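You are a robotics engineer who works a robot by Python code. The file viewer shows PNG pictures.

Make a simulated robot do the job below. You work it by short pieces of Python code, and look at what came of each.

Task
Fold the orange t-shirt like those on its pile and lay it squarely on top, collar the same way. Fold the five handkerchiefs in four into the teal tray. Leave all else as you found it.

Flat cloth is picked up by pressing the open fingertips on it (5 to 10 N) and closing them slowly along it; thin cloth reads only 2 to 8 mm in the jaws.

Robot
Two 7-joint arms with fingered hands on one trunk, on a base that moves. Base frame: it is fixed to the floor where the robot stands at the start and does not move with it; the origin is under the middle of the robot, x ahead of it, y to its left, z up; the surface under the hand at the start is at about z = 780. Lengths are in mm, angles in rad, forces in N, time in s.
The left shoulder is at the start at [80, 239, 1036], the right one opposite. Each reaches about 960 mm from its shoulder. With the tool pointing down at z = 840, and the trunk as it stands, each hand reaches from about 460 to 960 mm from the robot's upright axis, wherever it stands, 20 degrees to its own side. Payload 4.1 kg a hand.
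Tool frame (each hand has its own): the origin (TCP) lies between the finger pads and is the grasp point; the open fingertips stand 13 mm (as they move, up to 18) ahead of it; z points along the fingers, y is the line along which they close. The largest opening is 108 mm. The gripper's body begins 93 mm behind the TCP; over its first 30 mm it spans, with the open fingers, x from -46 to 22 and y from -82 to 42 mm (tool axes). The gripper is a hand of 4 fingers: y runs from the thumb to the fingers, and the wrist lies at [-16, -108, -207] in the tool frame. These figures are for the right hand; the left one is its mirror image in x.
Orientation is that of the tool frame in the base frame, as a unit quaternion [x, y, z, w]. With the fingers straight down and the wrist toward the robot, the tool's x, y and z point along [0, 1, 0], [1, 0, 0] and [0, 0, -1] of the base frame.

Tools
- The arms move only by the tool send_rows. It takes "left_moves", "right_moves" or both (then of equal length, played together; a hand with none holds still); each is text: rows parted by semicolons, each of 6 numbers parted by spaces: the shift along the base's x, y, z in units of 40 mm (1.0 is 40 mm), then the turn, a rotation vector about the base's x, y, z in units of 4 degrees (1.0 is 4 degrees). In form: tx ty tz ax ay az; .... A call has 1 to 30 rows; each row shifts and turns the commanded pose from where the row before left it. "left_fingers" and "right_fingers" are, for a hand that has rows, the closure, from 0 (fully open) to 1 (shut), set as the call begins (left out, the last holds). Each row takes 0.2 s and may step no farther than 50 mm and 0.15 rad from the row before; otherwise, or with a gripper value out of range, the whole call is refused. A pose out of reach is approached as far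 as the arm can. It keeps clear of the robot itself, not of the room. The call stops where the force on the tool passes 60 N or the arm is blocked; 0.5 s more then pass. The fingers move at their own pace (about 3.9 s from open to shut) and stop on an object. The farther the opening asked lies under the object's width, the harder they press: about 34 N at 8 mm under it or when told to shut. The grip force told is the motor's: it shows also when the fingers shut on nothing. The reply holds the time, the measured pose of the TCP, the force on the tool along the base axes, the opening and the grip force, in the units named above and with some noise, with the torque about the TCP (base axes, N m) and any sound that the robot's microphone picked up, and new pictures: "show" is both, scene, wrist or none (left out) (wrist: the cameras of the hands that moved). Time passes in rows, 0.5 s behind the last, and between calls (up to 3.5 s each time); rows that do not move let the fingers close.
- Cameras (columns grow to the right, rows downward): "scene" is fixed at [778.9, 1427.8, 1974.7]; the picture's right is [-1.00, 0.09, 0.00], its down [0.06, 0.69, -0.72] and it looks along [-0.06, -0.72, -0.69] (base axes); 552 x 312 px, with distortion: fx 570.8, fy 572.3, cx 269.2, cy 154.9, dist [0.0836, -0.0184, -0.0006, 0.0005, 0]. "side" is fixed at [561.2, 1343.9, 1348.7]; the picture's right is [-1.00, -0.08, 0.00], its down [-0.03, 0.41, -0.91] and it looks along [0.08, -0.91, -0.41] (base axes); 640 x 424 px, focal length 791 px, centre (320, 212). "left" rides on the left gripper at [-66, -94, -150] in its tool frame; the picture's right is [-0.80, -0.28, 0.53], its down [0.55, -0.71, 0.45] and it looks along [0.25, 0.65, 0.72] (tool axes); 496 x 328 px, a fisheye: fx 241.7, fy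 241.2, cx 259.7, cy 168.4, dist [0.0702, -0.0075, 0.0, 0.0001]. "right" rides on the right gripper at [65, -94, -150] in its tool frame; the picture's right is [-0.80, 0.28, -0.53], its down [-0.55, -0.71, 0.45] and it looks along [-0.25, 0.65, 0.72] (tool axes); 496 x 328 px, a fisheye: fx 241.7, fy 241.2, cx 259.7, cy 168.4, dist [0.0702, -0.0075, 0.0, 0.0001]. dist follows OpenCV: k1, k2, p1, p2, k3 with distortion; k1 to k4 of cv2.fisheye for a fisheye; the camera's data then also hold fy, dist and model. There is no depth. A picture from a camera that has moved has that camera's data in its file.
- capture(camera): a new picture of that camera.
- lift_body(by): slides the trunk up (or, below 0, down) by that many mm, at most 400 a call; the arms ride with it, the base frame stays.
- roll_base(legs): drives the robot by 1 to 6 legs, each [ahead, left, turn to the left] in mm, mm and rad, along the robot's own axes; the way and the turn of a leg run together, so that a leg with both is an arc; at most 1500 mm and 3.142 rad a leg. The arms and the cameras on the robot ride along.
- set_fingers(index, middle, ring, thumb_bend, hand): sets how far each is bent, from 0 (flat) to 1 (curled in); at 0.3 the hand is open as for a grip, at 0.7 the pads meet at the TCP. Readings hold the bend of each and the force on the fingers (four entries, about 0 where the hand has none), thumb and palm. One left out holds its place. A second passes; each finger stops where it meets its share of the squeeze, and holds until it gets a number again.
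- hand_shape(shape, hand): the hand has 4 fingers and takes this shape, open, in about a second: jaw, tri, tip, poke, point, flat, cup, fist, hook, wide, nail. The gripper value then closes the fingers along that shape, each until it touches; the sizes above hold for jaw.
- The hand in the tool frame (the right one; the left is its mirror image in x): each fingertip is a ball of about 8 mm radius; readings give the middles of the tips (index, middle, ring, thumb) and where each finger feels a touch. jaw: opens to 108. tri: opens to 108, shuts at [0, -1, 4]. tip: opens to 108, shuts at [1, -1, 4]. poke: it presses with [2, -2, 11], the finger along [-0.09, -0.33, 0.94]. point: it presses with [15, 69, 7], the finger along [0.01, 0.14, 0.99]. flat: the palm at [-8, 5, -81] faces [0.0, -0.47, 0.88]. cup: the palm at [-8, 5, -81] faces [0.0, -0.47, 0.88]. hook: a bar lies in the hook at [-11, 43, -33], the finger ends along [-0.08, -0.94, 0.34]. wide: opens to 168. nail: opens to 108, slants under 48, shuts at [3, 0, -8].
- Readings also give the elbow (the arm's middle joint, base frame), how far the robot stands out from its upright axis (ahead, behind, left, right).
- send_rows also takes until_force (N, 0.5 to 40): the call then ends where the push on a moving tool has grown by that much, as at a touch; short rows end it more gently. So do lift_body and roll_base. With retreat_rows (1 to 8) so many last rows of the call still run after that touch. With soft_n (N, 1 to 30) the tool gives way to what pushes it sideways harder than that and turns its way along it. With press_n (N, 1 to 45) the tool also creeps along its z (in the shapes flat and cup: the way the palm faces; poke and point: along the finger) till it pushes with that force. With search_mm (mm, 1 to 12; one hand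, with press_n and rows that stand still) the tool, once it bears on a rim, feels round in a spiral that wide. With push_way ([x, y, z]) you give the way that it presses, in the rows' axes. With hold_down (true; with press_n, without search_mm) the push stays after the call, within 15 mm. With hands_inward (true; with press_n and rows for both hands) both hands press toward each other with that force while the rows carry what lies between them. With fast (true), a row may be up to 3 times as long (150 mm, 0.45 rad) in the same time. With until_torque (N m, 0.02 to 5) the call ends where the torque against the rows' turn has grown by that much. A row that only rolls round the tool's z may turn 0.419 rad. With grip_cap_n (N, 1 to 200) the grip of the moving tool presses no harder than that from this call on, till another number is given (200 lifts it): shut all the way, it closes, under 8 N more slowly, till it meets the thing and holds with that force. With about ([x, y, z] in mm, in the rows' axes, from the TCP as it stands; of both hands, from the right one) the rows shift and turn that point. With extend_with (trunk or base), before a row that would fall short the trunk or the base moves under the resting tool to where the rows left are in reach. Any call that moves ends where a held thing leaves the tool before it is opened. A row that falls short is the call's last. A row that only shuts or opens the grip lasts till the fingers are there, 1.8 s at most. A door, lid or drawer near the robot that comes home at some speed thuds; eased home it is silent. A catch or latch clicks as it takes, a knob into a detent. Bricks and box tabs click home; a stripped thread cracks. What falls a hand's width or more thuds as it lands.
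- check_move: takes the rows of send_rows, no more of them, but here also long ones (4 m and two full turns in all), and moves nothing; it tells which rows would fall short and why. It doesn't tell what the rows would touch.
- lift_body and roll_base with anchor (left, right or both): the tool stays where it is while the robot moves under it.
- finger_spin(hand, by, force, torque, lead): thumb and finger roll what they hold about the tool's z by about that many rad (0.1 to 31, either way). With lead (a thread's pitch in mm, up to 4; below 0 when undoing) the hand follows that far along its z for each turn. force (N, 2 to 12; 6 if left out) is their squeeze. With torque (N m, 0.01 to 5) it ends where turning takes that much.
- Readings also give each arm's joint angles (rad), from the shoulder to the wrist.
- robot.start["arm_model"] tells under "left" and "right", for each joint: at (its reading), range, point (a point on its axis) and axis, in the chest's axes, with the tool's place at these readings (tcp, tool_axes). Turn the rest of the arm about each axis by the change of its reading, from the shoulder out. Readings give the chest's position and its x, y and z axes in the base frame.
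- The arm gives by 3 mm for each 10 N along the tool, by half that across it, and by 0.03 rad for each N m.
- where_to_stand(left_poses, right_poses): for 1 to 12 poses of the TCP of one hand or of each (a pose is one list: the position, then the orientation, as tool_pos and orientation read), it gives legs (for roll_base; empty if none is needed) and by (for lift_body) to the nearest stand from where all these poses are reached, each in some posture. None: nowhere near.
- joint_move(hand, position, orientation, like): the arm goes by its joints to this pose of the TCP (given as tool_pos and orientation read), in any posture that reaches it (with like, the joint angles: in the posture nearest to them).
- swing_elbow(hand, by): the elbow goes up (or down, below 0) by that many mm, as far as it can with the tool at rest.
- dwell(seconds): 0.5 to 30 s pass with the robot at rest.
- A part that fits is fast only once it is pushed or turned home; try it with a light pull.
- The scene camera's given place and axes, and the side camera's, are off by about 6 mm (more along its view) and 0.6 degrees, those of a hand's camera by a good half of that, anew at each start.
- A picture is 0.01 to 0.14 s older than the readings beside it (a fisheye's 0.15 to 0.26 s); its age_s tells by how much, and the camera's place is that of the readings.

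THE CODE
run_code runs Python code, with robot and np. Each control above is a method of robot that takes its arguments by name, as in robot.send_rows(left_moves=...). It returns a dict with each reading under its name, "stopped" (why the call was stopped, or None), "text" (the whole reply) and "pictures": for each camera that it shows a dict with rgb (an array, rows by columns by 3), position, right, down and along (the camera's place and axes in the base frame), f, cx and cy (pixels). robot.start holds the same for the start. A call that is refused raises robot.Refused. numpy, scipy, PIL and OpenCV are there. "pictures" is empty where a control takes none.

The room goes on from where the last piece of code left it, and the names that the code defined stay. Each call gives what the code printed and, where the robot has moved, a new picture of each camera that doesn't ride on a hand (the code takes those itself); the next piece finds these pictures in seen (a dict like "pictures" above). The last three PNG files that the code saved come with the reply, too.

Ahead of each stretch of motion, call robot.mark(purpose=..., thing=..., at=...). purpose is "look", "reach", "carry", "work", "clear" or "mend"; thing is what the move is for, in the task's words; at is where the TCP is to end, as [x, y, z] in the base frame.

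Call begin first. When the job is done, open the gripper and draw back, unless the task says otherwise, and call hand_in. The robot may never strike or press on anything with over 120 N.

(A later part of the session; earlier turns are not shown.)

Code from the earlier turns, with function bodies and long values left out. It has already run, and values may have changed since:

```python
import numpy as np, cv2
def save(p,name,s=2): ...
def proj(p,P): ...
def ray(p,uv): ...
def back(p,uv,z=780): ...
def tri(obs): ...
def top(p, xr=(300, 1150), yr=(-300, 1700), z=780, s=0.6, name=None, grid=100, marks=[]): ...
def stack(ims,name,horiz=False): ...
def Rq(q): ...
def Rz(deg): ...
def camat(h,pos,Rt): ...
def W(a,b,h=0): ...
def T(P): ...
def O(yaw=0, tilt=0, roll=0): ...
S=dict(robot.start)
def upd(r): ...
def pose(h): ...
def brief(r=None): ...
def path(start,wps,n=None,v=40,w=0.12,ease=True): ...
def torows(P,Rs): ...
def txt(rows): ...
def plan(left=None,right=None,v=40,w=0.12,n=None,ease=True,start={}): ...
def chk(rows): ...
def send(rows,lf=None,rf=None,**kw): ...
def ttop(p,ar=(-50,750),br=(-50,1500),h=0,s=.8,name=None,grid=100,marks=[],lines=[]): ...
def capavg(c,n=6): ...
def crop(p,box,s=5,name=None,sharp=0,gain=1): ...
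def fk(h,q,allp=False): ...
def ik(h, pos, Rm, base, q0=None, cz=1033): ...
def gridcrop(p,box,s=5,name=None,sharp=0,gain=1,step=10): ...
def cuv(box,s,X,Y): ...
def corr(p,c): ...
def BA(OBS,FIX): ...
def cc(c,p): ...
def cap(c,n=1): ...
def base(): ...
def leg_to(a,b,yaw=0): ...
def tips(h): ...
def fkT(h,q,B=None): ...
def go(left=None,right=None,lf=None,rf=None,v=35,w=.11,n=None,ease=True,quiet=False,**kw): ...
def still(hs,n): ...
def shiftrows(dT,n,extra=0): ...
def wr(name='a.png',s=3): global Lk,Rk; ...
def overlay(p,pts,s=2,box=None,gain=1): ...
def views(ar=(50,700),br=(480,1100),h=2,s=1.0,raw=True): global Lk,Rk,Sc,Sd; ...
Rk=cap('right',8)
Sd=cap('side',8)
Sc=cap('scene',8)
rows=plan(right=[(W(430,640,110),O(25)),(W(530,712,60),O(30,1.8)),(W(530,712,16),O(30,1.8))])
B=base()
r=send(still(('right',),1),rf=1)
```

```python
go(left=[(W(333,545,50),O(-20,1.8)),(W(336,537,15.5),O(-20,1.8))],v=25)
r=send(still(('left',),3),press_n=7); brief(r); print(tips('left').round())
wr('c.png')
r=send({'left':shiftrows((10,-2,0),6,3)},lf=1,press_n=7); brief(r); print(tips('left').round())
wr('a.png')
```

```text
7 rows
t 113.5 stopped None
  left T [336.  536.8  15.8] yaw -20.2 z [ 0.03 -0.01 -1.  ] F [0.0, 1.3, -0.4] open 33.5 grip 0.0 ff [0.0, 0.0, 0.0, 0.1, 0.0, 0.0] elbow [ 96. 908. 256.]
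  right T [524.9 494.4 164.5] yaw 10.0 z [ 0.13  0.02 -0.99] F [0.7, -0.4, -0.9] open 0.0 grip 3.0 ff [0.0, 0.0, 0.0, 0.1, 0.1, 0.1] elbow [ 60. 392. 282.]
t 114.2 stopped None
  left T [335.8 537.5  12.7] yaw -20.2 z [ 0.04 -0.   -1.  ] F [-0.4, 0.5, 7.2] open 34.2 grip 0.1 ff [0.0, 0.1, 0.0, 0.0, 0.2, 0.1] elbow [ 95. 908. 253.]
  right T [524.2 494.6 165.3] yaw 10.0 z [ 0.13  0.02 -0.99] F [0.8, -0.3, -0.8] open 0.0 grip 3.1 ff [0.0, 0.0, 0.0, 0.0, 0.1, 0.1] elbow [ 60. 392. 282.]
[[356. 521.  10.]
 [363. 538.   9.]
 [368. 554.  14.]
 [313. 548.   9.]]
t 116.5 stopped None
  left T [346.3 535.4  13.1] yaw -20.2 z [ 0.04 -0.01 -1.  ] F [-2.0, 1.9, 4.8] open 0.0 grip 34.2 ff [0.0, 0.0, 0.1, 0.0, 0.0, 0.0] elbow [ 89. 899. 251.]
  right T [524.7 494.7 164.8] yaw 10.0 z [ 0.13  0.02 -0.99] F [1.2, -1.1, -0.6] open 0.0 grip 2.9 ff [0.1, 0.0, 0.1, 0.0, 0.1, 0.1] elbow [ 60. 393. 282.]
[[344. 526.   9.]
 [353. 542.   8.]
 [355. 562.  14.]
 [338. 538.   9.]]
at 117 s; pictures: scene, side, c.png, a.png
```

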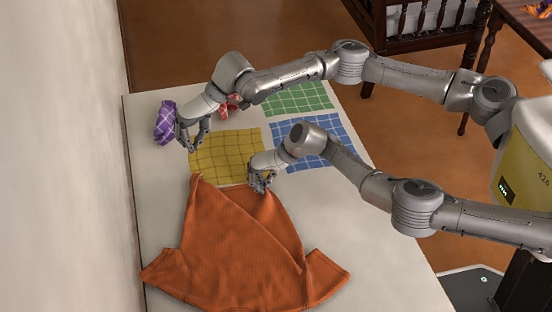

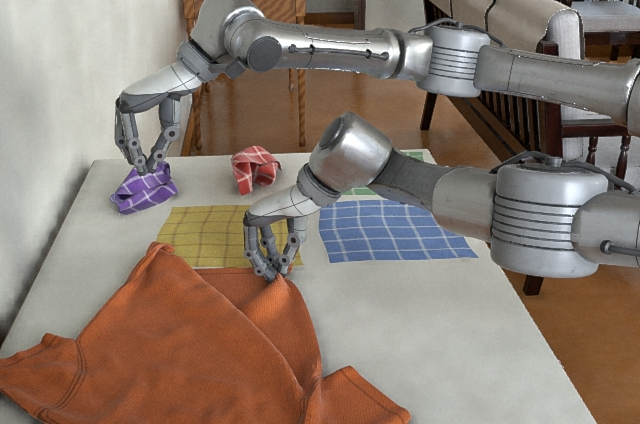

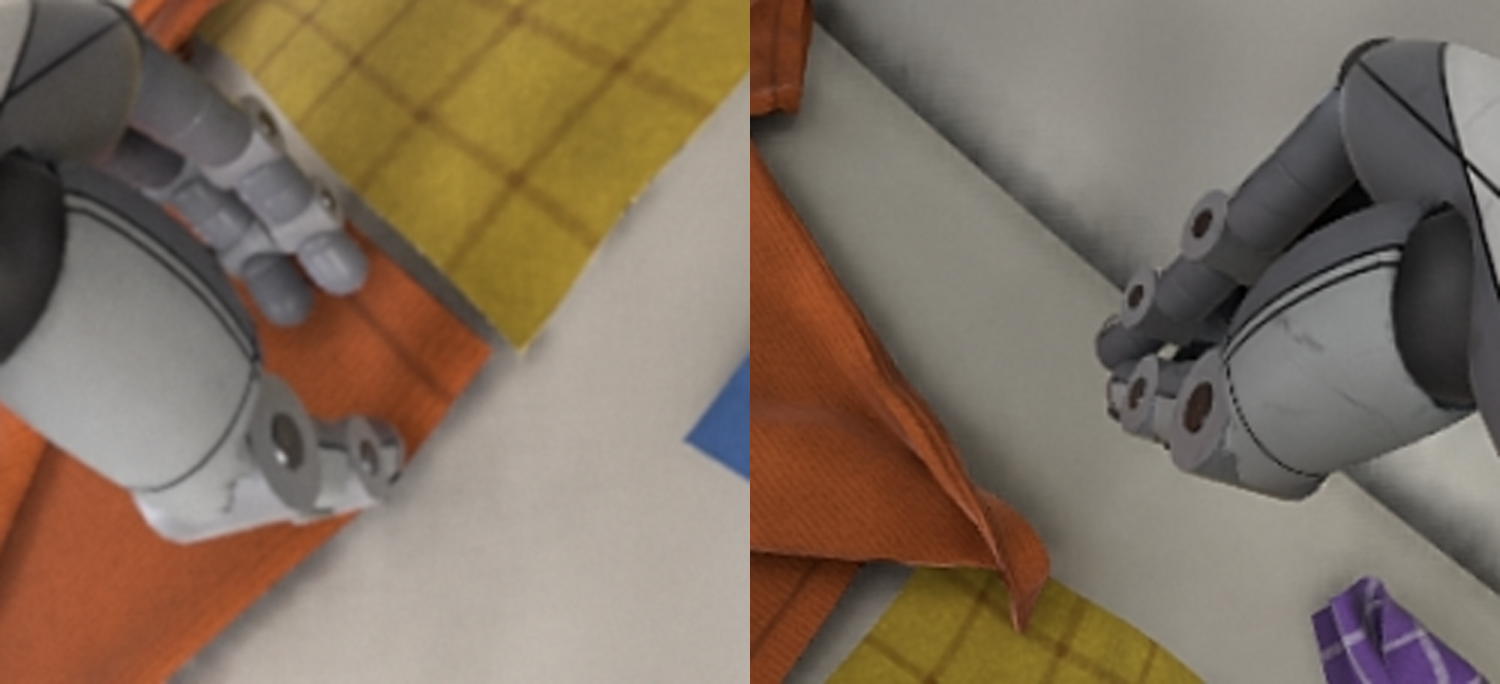

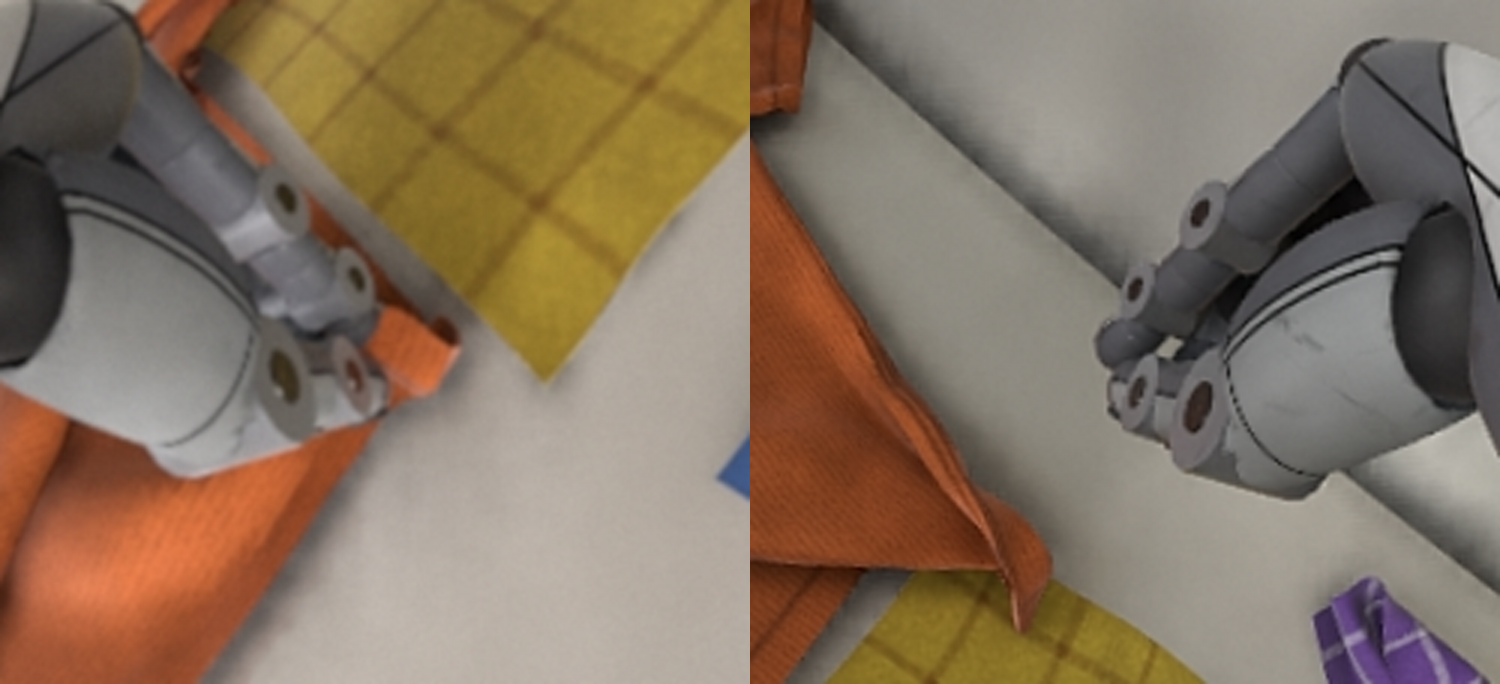

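```python
Rk=cap('right',6); Sd=cap('side',6); Sc=cap('scene',6); Lk=cap('left',6)
stack([gridcrop(Rk,(90,200,260,328),4.5,None,.4,1.6),gridcrop(Sd,(110,225,250,320),5.5,None,.4,1.3)],'a.png',True)
stack([gridcrop(Sc,(170,160,270,230),7,None,.5,1.3),gridcrop(Lk,(150,40,260,150),6,None,.5,1.2)],'c.png',True)
stack([ttop(p,ar=(300,650),br=(400,750),s=1.8,h=3,grid=50) for p in(Rk,Sc)],'b.png',True)
```

```text
at 117 s; pictures: a.png, c.png, b.png
```

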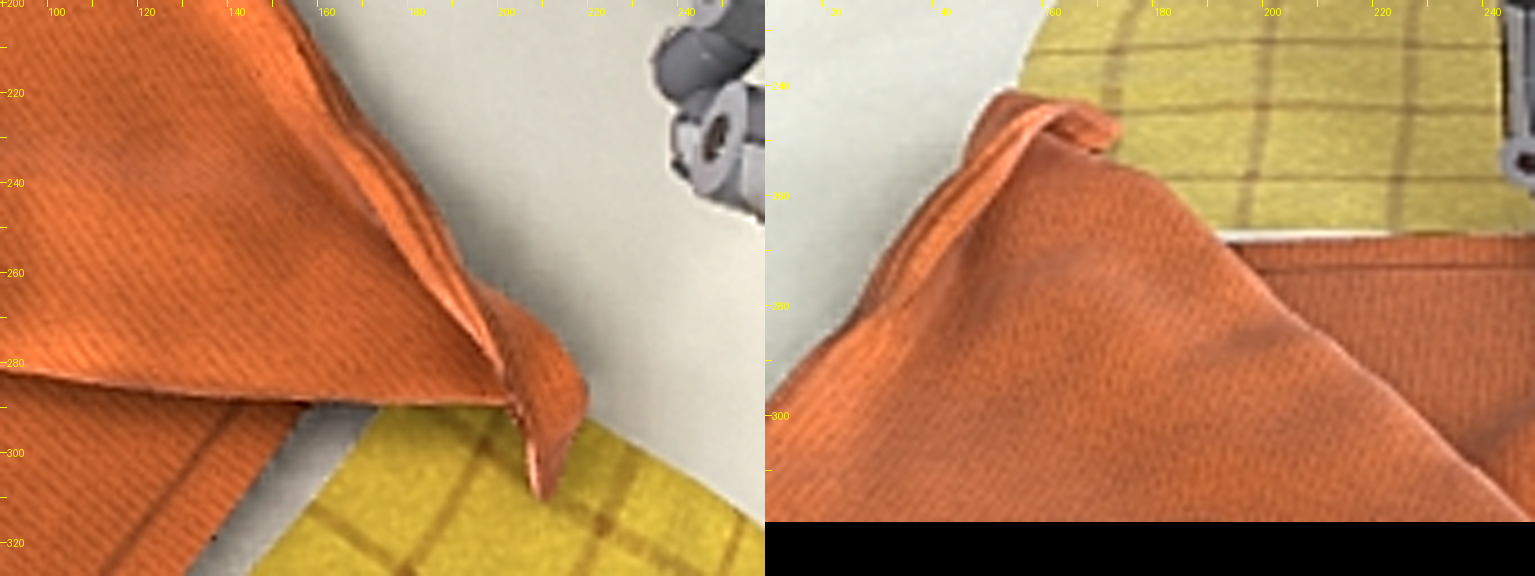

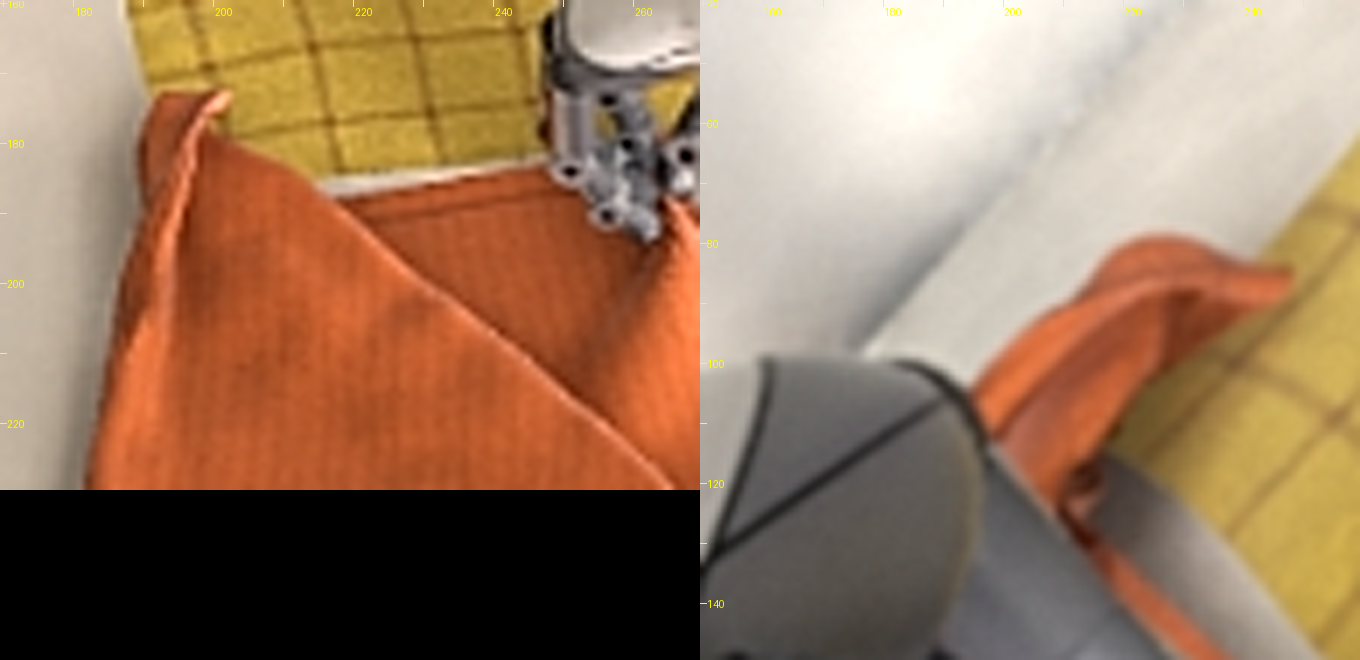

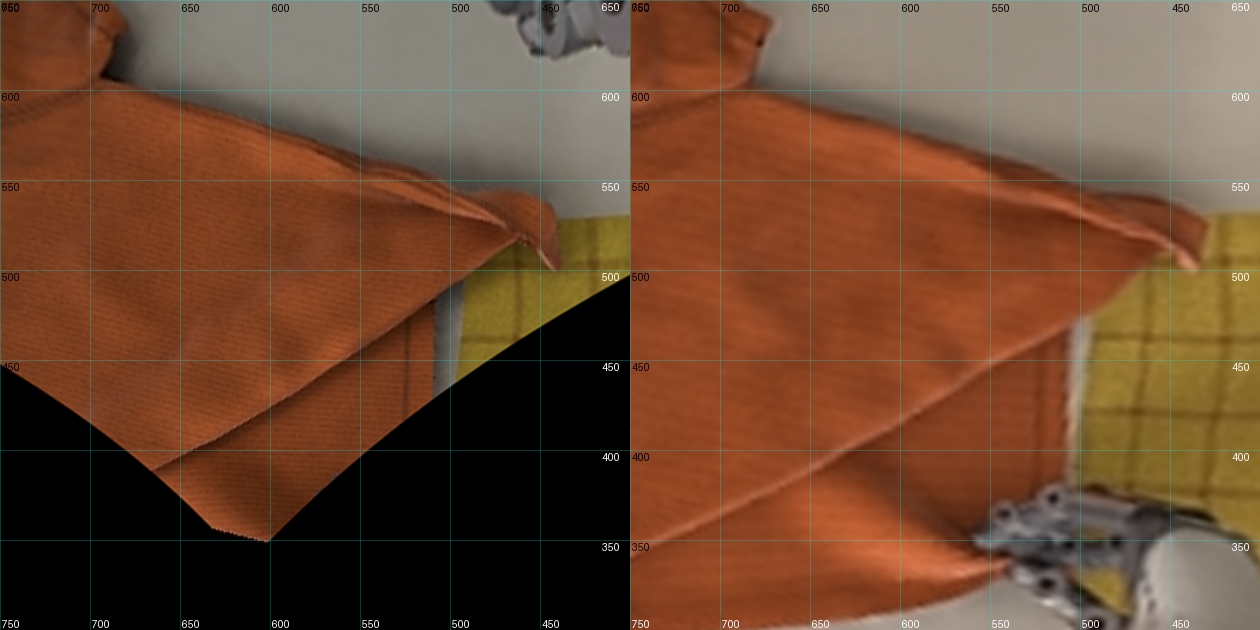

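```python
for n,o in dict(tip=[(Rk,(209.5,310.5)),(Sd,(174,249)),(Sc,(202,173.5)),(Lk,(248,86))],top=[(Rk,(203,287)),(Sd,(161,245)),(Sc,(198,177))],top2=[(Rk,(181,254)),(Sd,(144,261)),(Sc,(195,190))],outer=[(Rk,(220,286)),(Sd,(153,241)),(Sc,(192,173))],ltop=[(Lk,(226,79)),(Sd,(153,241))],pleat=[(Rk,(157,289)),(Sd,(190,266))]).items():
    X,e=tri(o); print(n,T(X).round(),np.round(e,1))
```

```text
tip [499. 441.   6.] [1.5 0.6 1.1 2. ]
top [514. 469.  25.] [2.  2.  1.7]
top2 [532. 514.  22.] [2.  3.5 1.9]
outer [528. 450.  24.] [1.7 1.2 0.7]
ltop [529. 448.  24.] [0.5 0.5]
pleat [475. 511.  13.] [5.3 5.3]
at 117 s; pictures: none, as the robot has not moved
```

```python
robot.mark(purpose='mend',thing='orange t-shirt, far hem corner again',at=W(520,466,15).tolist())
go(right=[(W(520,468,70),O(10,3)),(W(520,466,15),O(10,1.8))],rf=.6,v=20)
wr('c.png')
r=send(still(('right',),1),rf=1); brief(r); print(tips('right').round())
wr('a.png')
```

```text
9 rows
t 119.8 stopped None
  left T [346.4 535.5  13. ] yaw -20.2 z [ 0.04 -0.01 -1.  ] F [-1.9, 1.9, 5.2] open 0.0 grip 34.4 ff [0.1, 0.0, 0.0, 0.0, 0.0, 0.1] elbow [ 89. 899. 251.]
  right T [520.5 466.2  15.1] yaw 9.9 z [ 0.04  0.   -1.  ] F [3.6, -1.2, -0.8] open 42.0 grip 0.1 ff [0.0, 0.1, 0.0, 0.0, 0.0, 0.0] elbow [ 63. 400. 220.]
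t 122.5 stopped None
  left T [346.4 535.5  13. ] yaw -20.2 z [ 0.04 -0.01 -1.  ] F [-1.8, 1.8, 5.1] open 0.0 grip 34.1 ff [0.1, 0.0, 0.0, 0.0, 0.0, 0.0] elbow [ 89. 899. 251.]
  right T [520.6 466.3  15.4] yaw 9.9 z [ 0.04  0.   -1.  ] F [3.6, -1.0, -0.2] open 0.0 grip 33.9 ff [0.1, 0.1, 0.0, 0.1, 0.1, 0.0] elbow [ 63. 400. 220.]
[[522. 477.  10.]
 [525. 456.  10.]
 [525. 439.  15.]
 [510. 464.  11.]]
at 122 s; pictures: scene, side, c.png, a.png
```

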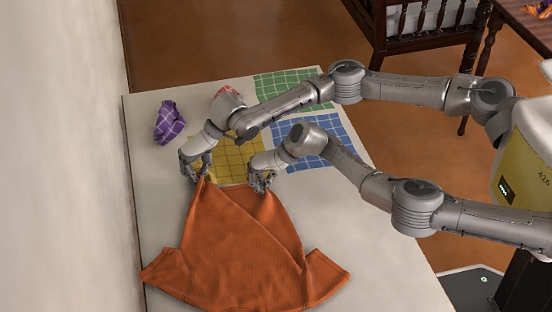

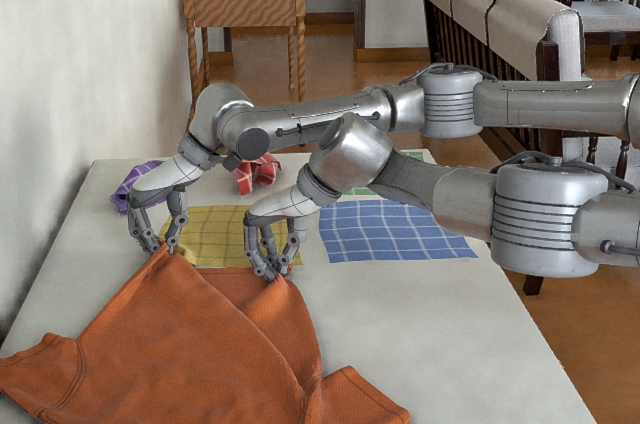

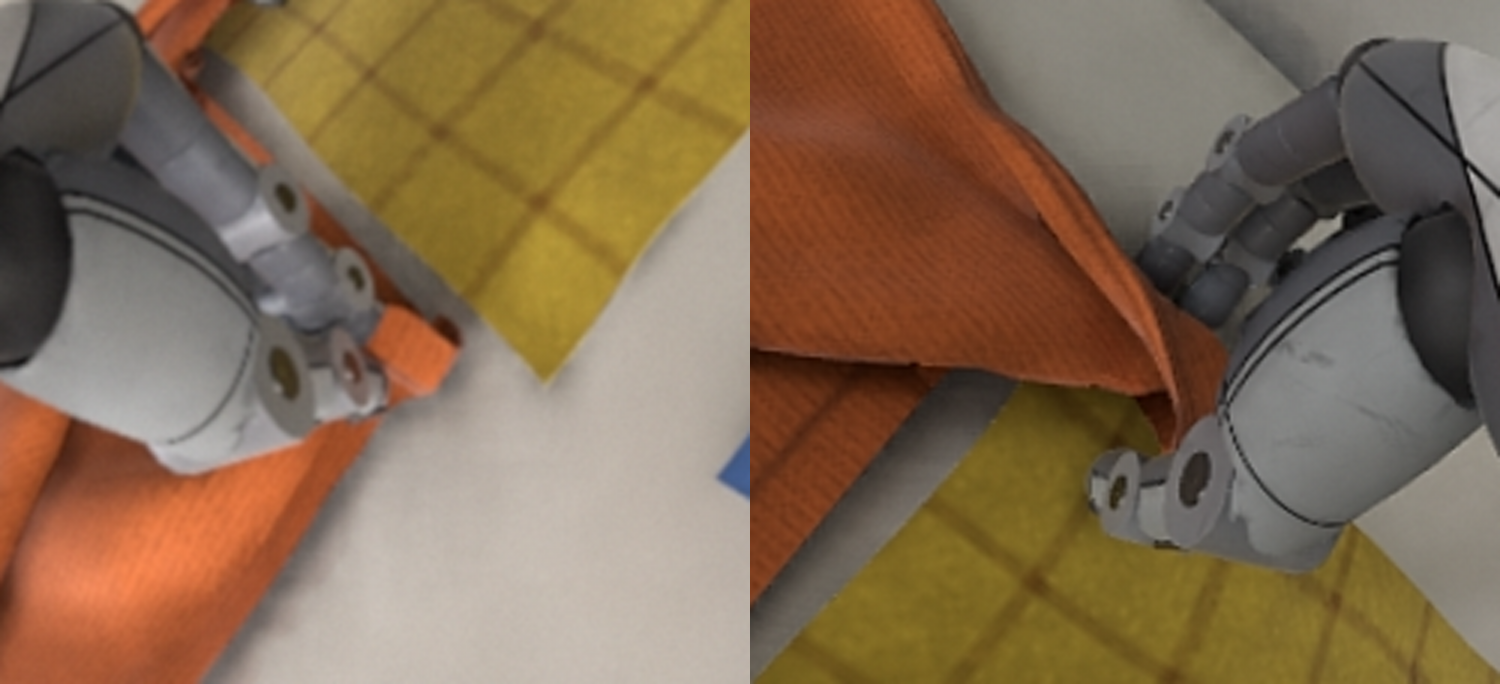

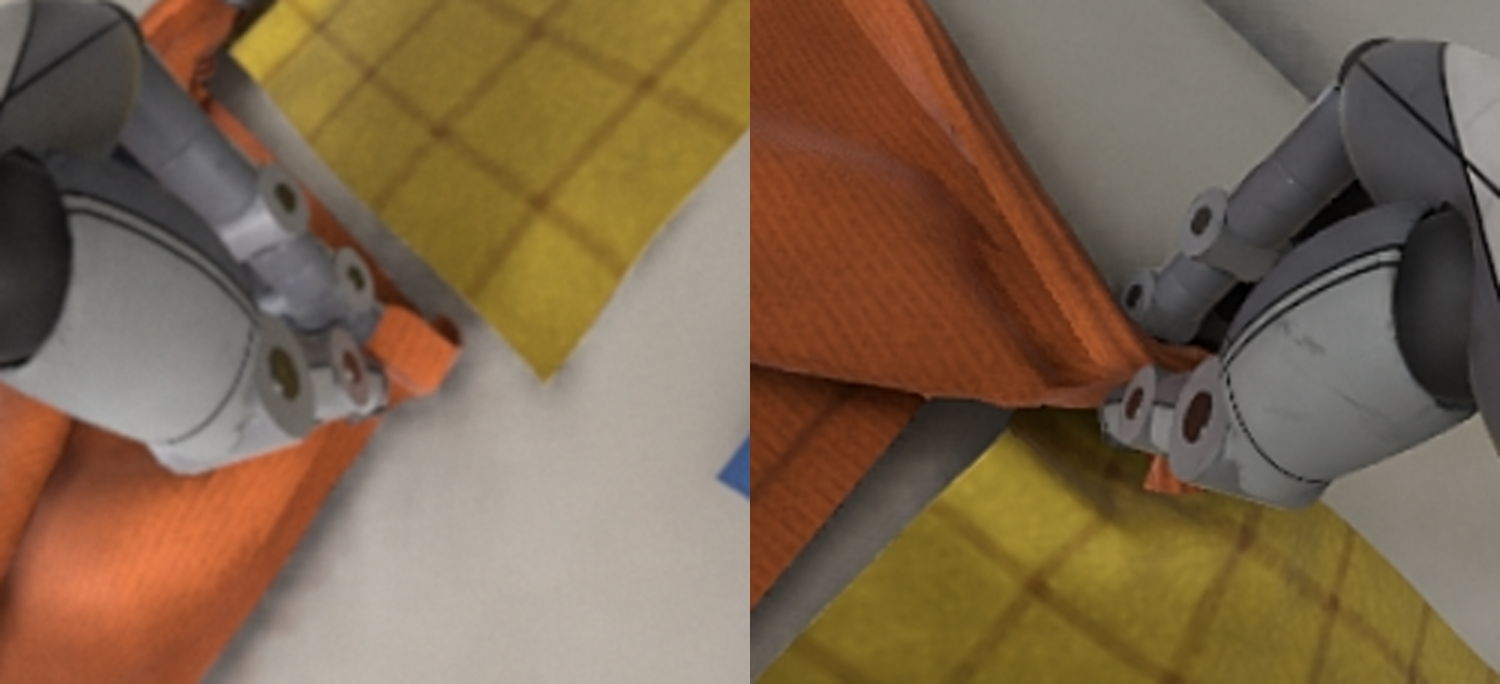

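```python
robot.mark(purpose='mend',thing='orange t-shirt, hang it by the hem',at=W(560,520,200).tolist())
go(left=[(W(335,555,45),O(-20,0)),(W(310,580,90),O(-22,0))],right=[(W(527,475,45),O(10,2)),(W(545,500,90),O(8,4))],v=22)
views(ar=(100,700),br=(300,950),s=1.0,h=3)
```

```text
6 rows
t 124.3 stopped None
  left T [309.5 579.6  86.9] yaw -21.6 z [-0.   -0.01 -1.  ] F [0.2, 1.3, -1.1] open 0.0 grip 33.8 ff [0.0, 0.1, 0.0, 0.0, 0.0, 0.1] elbow [120. 968. 337.]
  right T [545.4 499.8  90. ] yaw 8.0 z [ 0.07  0.01 -1.  ] F [-0.6, 0.5, -1.1] open 0.0 grip 33.8 ff [0.0, 0.0, 0.0, 0.1, 0.1, 0.0] elbow [ 83. 422. 254.]
at 124 s; pictures: scene, side, a.png, b.png
```

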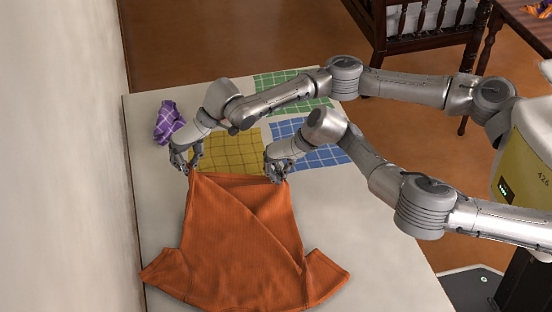

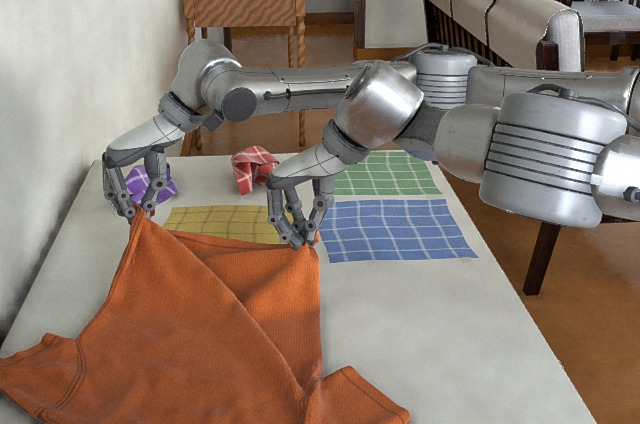

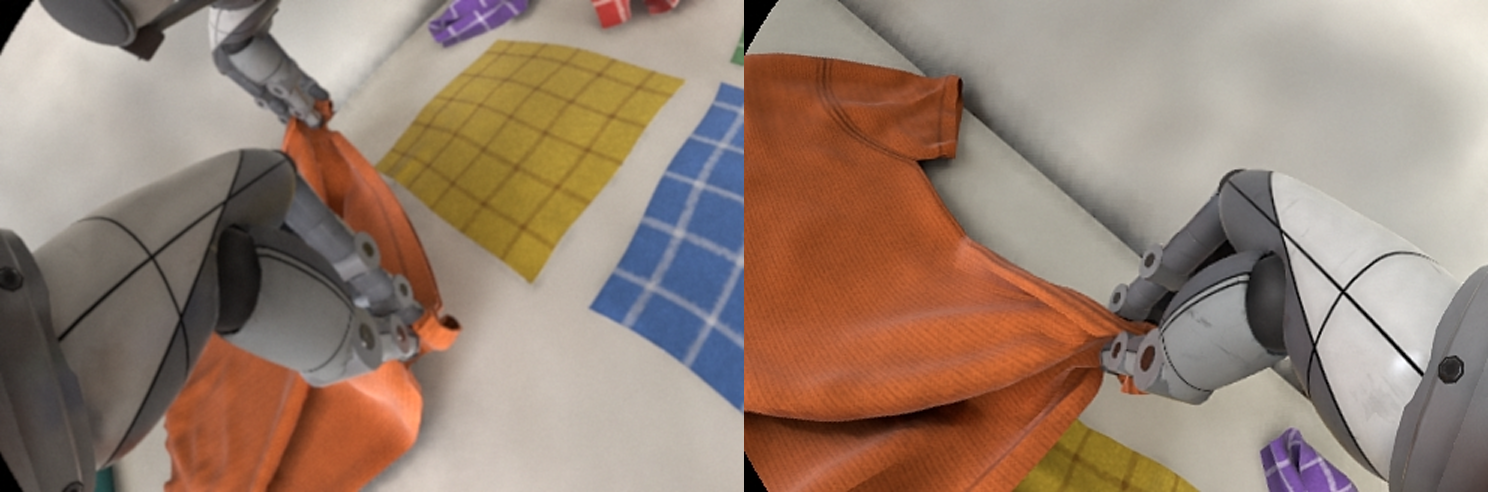

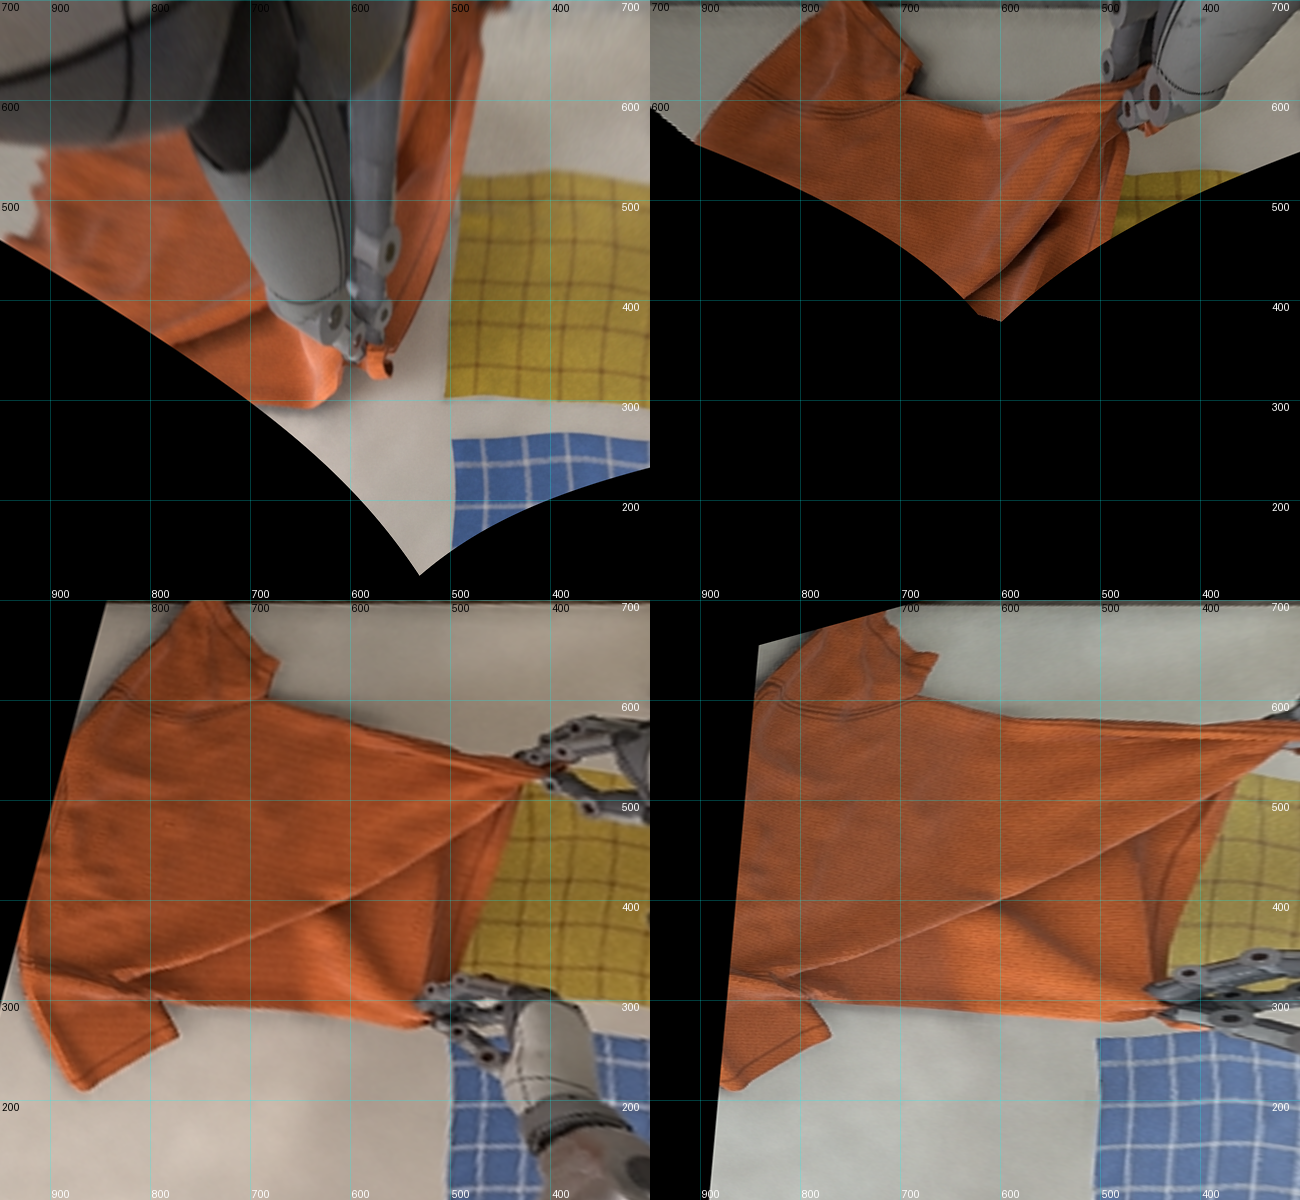

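```python
def pair(c,phi,h,sep):
    d=np.array([np.cos(np.radians(phi)),np.sin(np.radians(phi))])*sep/2
    return W(c[0]-d[0],c[1]-d[1],h),W(c[0]+d[0],c[1]+d[1],h)
r=upd(robot.lift_body(by=130)); brief(r)
wl=[];wrr=[]
for c,phi,h,sep,yl,yr,t in[((450,640),-32,345,260,-25,5,10),((520,745),-62,455,265,-28,0,24),((590,800),-88,505,268,-28,0,33),((640,800),-90,505,268,-25,0,38)]:
    l,rr=pair(c,phi,h,sep); wl.append((l,O(yl,t))); wrr.append((rr,O(yr,t)))
go(left=wl,right=wrr,v=28)
Lk=cap('left',2);Rk=cap('right',2)
stack([crop(Lk,(0,0,496,328),1.5,gain=1.1),crop(Rk,(0,0,496,328),1.5,gain=1.3)],'a.png',True)
```

```text
t 126.7 stopped None
  left T [310.4 579.6 215.8] yaw -21.5 z [-0. -0. -1.] F [-0.3, -0.2, -0.7] open 0.0 grip 33.9 ff [0.0, 0.0, 0.0, 0.0, 0.0, 0.0] elbow [120. 967. 467.]
  right T [546.1 499.4 218.9] yaw 8.1 z [ 0.07  0.01 -1.  ] F [-0.3, -1.1, -2.8] open 0.0 grip 34.2 ff [0.0, 0.1, 0.0, 0.1, 0.0, 0.0] elbow [ 83. 422. 384.]
26 rows
t 133.2 stopped None
  left T [642.2 934.8 506.5] yaw -25.4 z [ 0.56 -0.26 -0.79] F [-1.7, -0.8, -0.5] open 0.0 grip 33.9 ff [0.0, 0.0, 0.1, 0.0, 0.1, 0.0] elbow [ 133. 1139.  515.]
  right T [639.4 666.8 506.1] yaw -0.0 z [ 0.62 -0.01 -0.79] F [0.5, -1.5, -2.8] open 0.0 grip 33.9 ff [0.0, 0.0, 0.1, 0.1, 0.1, 0.1] elbow [130. 534. 468.]
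at 133 s; pictures: scene, side, a.png
```

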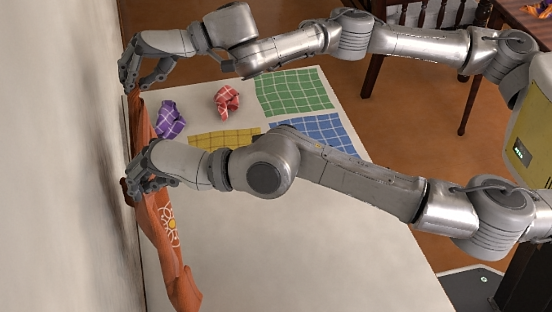

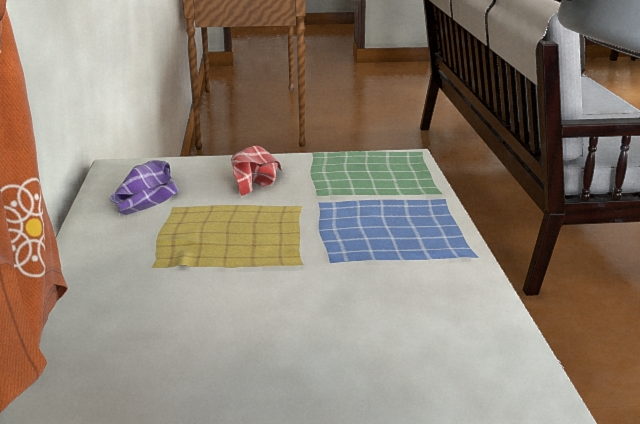

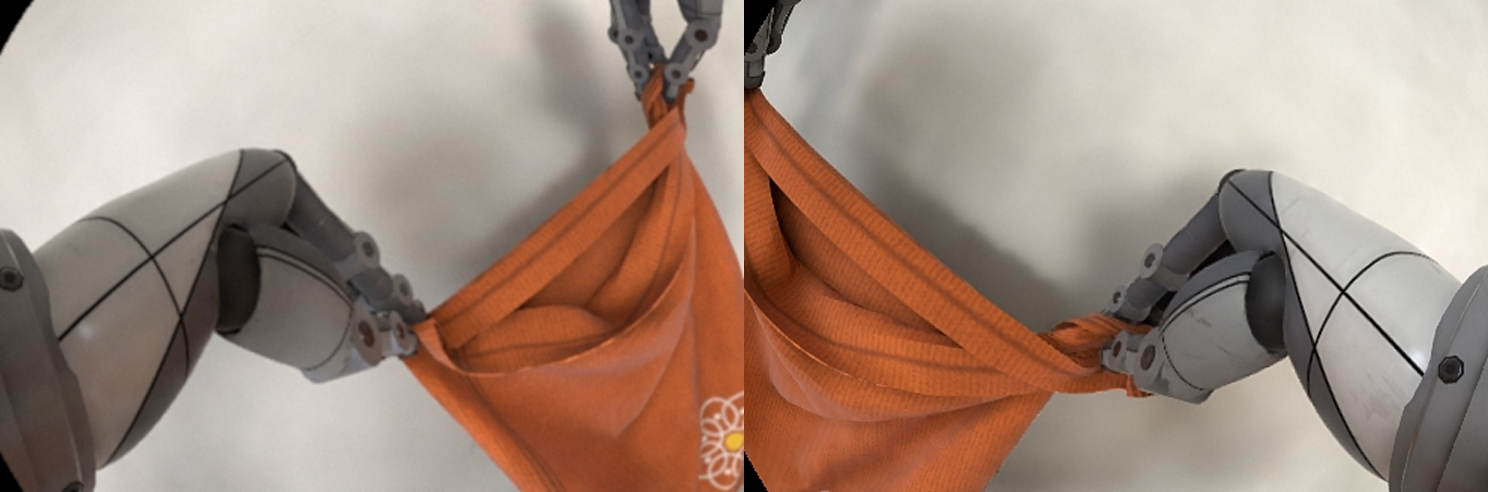

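```python
robot.mark(purpose='work',thing='orange t-shirt, lay it face down',at=W(260,800,235).tolist())
wl=[];wrr=[]
for c,h,yl,yr,t in[((570,800),470,-25,0,32),((420,800),360,-28,0,18),((260,800),235,-32,0,5)]:
    l,rr=pair(c,-90,h,268); wl.append((l,O(yl,t))); wrr.append((rr,O(yr,t)))
go(left=wl,right=wrr,v=26)
views(ar=(50,700),br=(470,1130),s=.95,h=3)
```

```text
21 rows
t 138.8 stopped None
  left T [256.2 932.9 234.4] yaw -32.0 z [ 0.08 -0.05 -1.  ] F [0.5, 0.7, -0.8] open 0.0 grip 34.0 ff [0.0, 0.0, 0.0, 0.1, 0.1, 0.1] elbow [  60. 1342.  478.]
  right T [259.9 665.4 234.9] yaw -0.2 z [ 0.08  0.   -1.  ] F [1.8, -0.4, 0.2] open 0.0 grip 33.5 ff [0.0, 0.1, 0.0, 0.0, 0.0, 0.1] elbow [  3. 336. 389.]
at 139 s; pictures: scene, side, a.png, b.png
```

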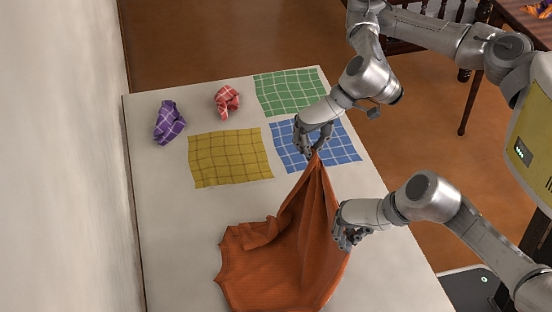

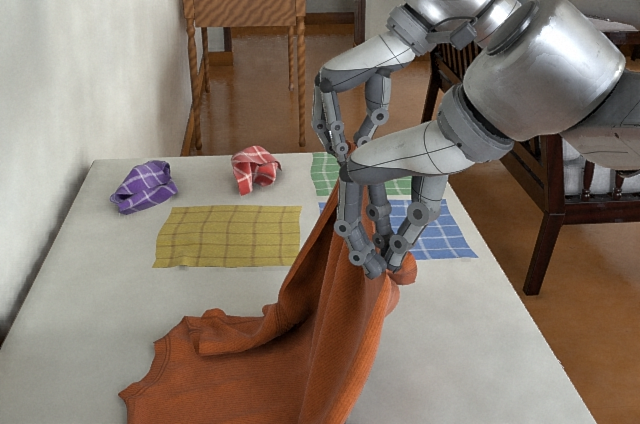

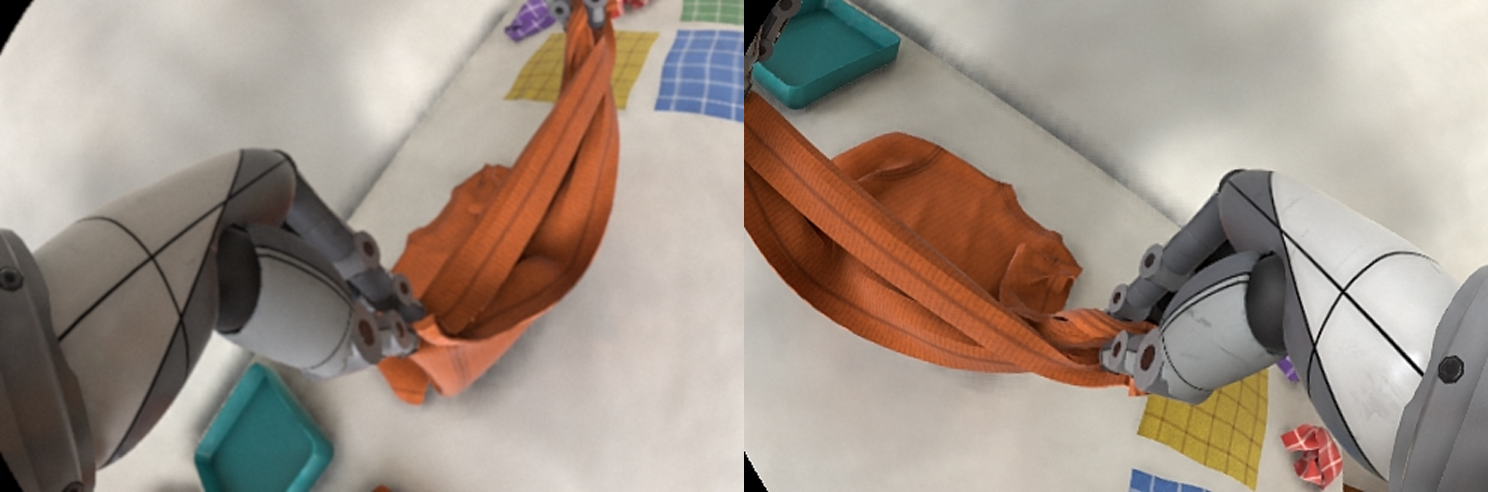

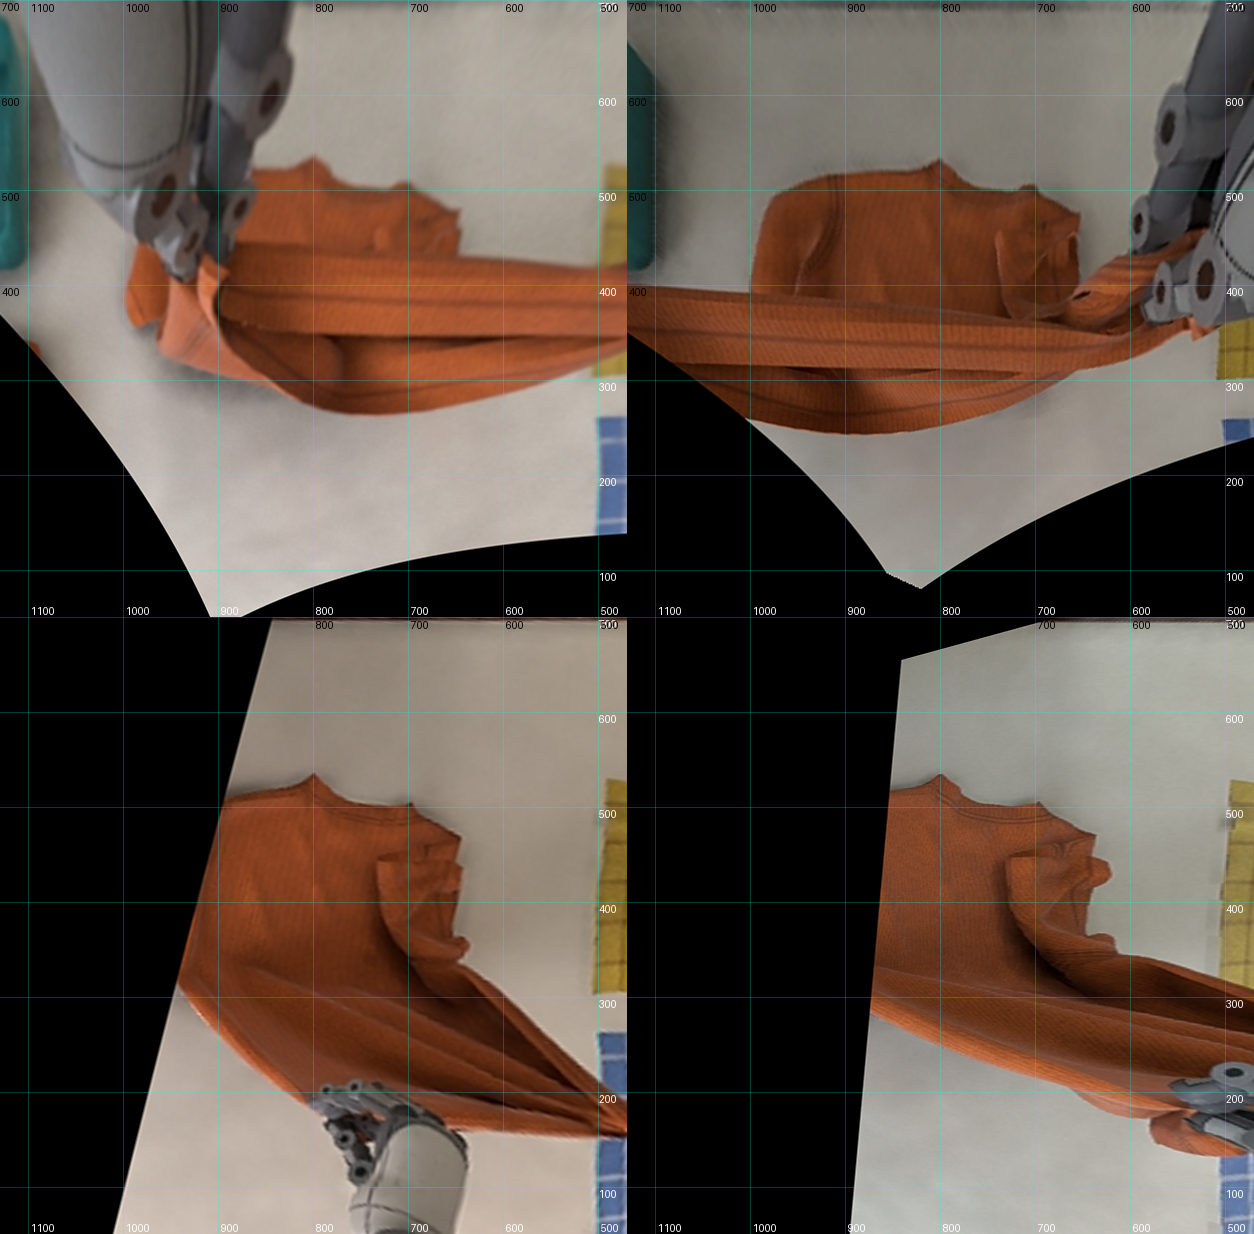

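```python
r=upd(robot.roll_base(legs=[leg_to(-410,820)],anchor='both')); brief(r); print(base()); print(S['left_joint angles'],S['right_joint angles'])
wl=[];wrr=[]
for c,phi,h,yl,yr,t in[((160,815),-94,135,-45,-5,0),((70,828),-97,26,-60,-15,0)]:
    l,rr=pair(c,phi,h,270); wl.append((l,O(yl,t))); wrr.append((rr,O(yr,t)))
print(chk(plan(left=wl,right=wrr,v=24)))
```

```text
t 144.3 stopped None
  left T [256.4 935.3 234.7] yaw -32.0 z [ 0.08 -0.05 -1.  ] F [0.2, 1.3, 1.0] open 0.0 grip 33.9 ff [0.0, 0.0, 0.0, 0.0, 0.0, 0.0] elbow [ -37. 1297.  483.]
  right T [259.7 667.8 235.4] yaw -0.0 z [ 0.08  0.   -1.  ] F [0.7, 0.5, -1.2] open 0.0 grip 34.2 ff [0.0, 0.0, 0.1, 0.0, 0.0, 0.1] elbow [-19. 350. 374.]
(np.float64(-414.49262762300106), np.float64(817.3708470738237), np.float64(0.025690958197831293))
[1.587, 1.115, -1.567, 2.059, 1.044, -0.784, 1.014] [1.234, 0.981, -1.089, 2.1, 0.826, -1.473, 1.368]
every row is in reach
left fingertips at the last pose, as now bent (base frame): [[376.0, 698.0, 803.0], [392.0, 713.0, 804.0], [403.0, 724.0, 808.0], [377.0, 712.0, 805.0]]
right fingertips at the last pose, as now bent (base frame): [[398.0, 446.0, 803.0], [396.0, 427.0, 803.0], [391.0, 411.0, 808.0], [383.0, 440.0, 805.0]]
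at 144 s; pictures: scene, side
```

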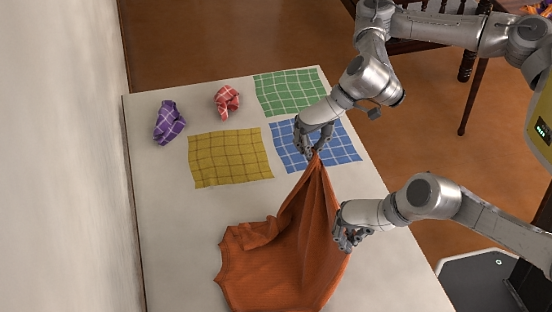

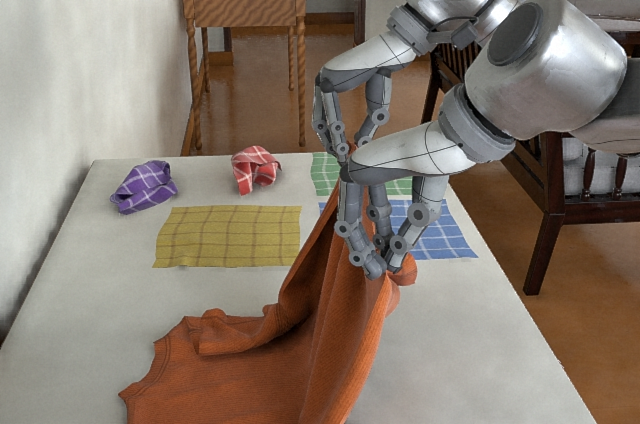

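```python
robot.mark(purpose='work',thing='orange t-shirt, lay it face down',at=W(70,828,26).tolist())
go(left=wl,right=wrr,v=24)
views(ar=(-30,620),br=(500,1130),s=1.0,h=3)
```

```text
15 rows
t 148.7 stopped None
  left T [ 86.2 961.   25.9] yaw -59.8 z [ 0.  0. -1.] F [0.1, 1.4, -0.2] open 0.0 grip 34.1 ff [0.0, 0.1, 0.1, 0.0, 0.1, 0.0] elbow [ -80. 1351.  370.]
  right T [ 53.7 693.1  25.8] yaw -14.8 z [ 0.  0. -1.] F [1.1, 0.1, -1.2] open 0.0 grip 33.3 ff [0.1, 0.0, 0.1, 0.0, 0.0, 0.0] elbow [-64. 366. 212.]
at 149 s; pictures: scene, side, a.png, b.png
```

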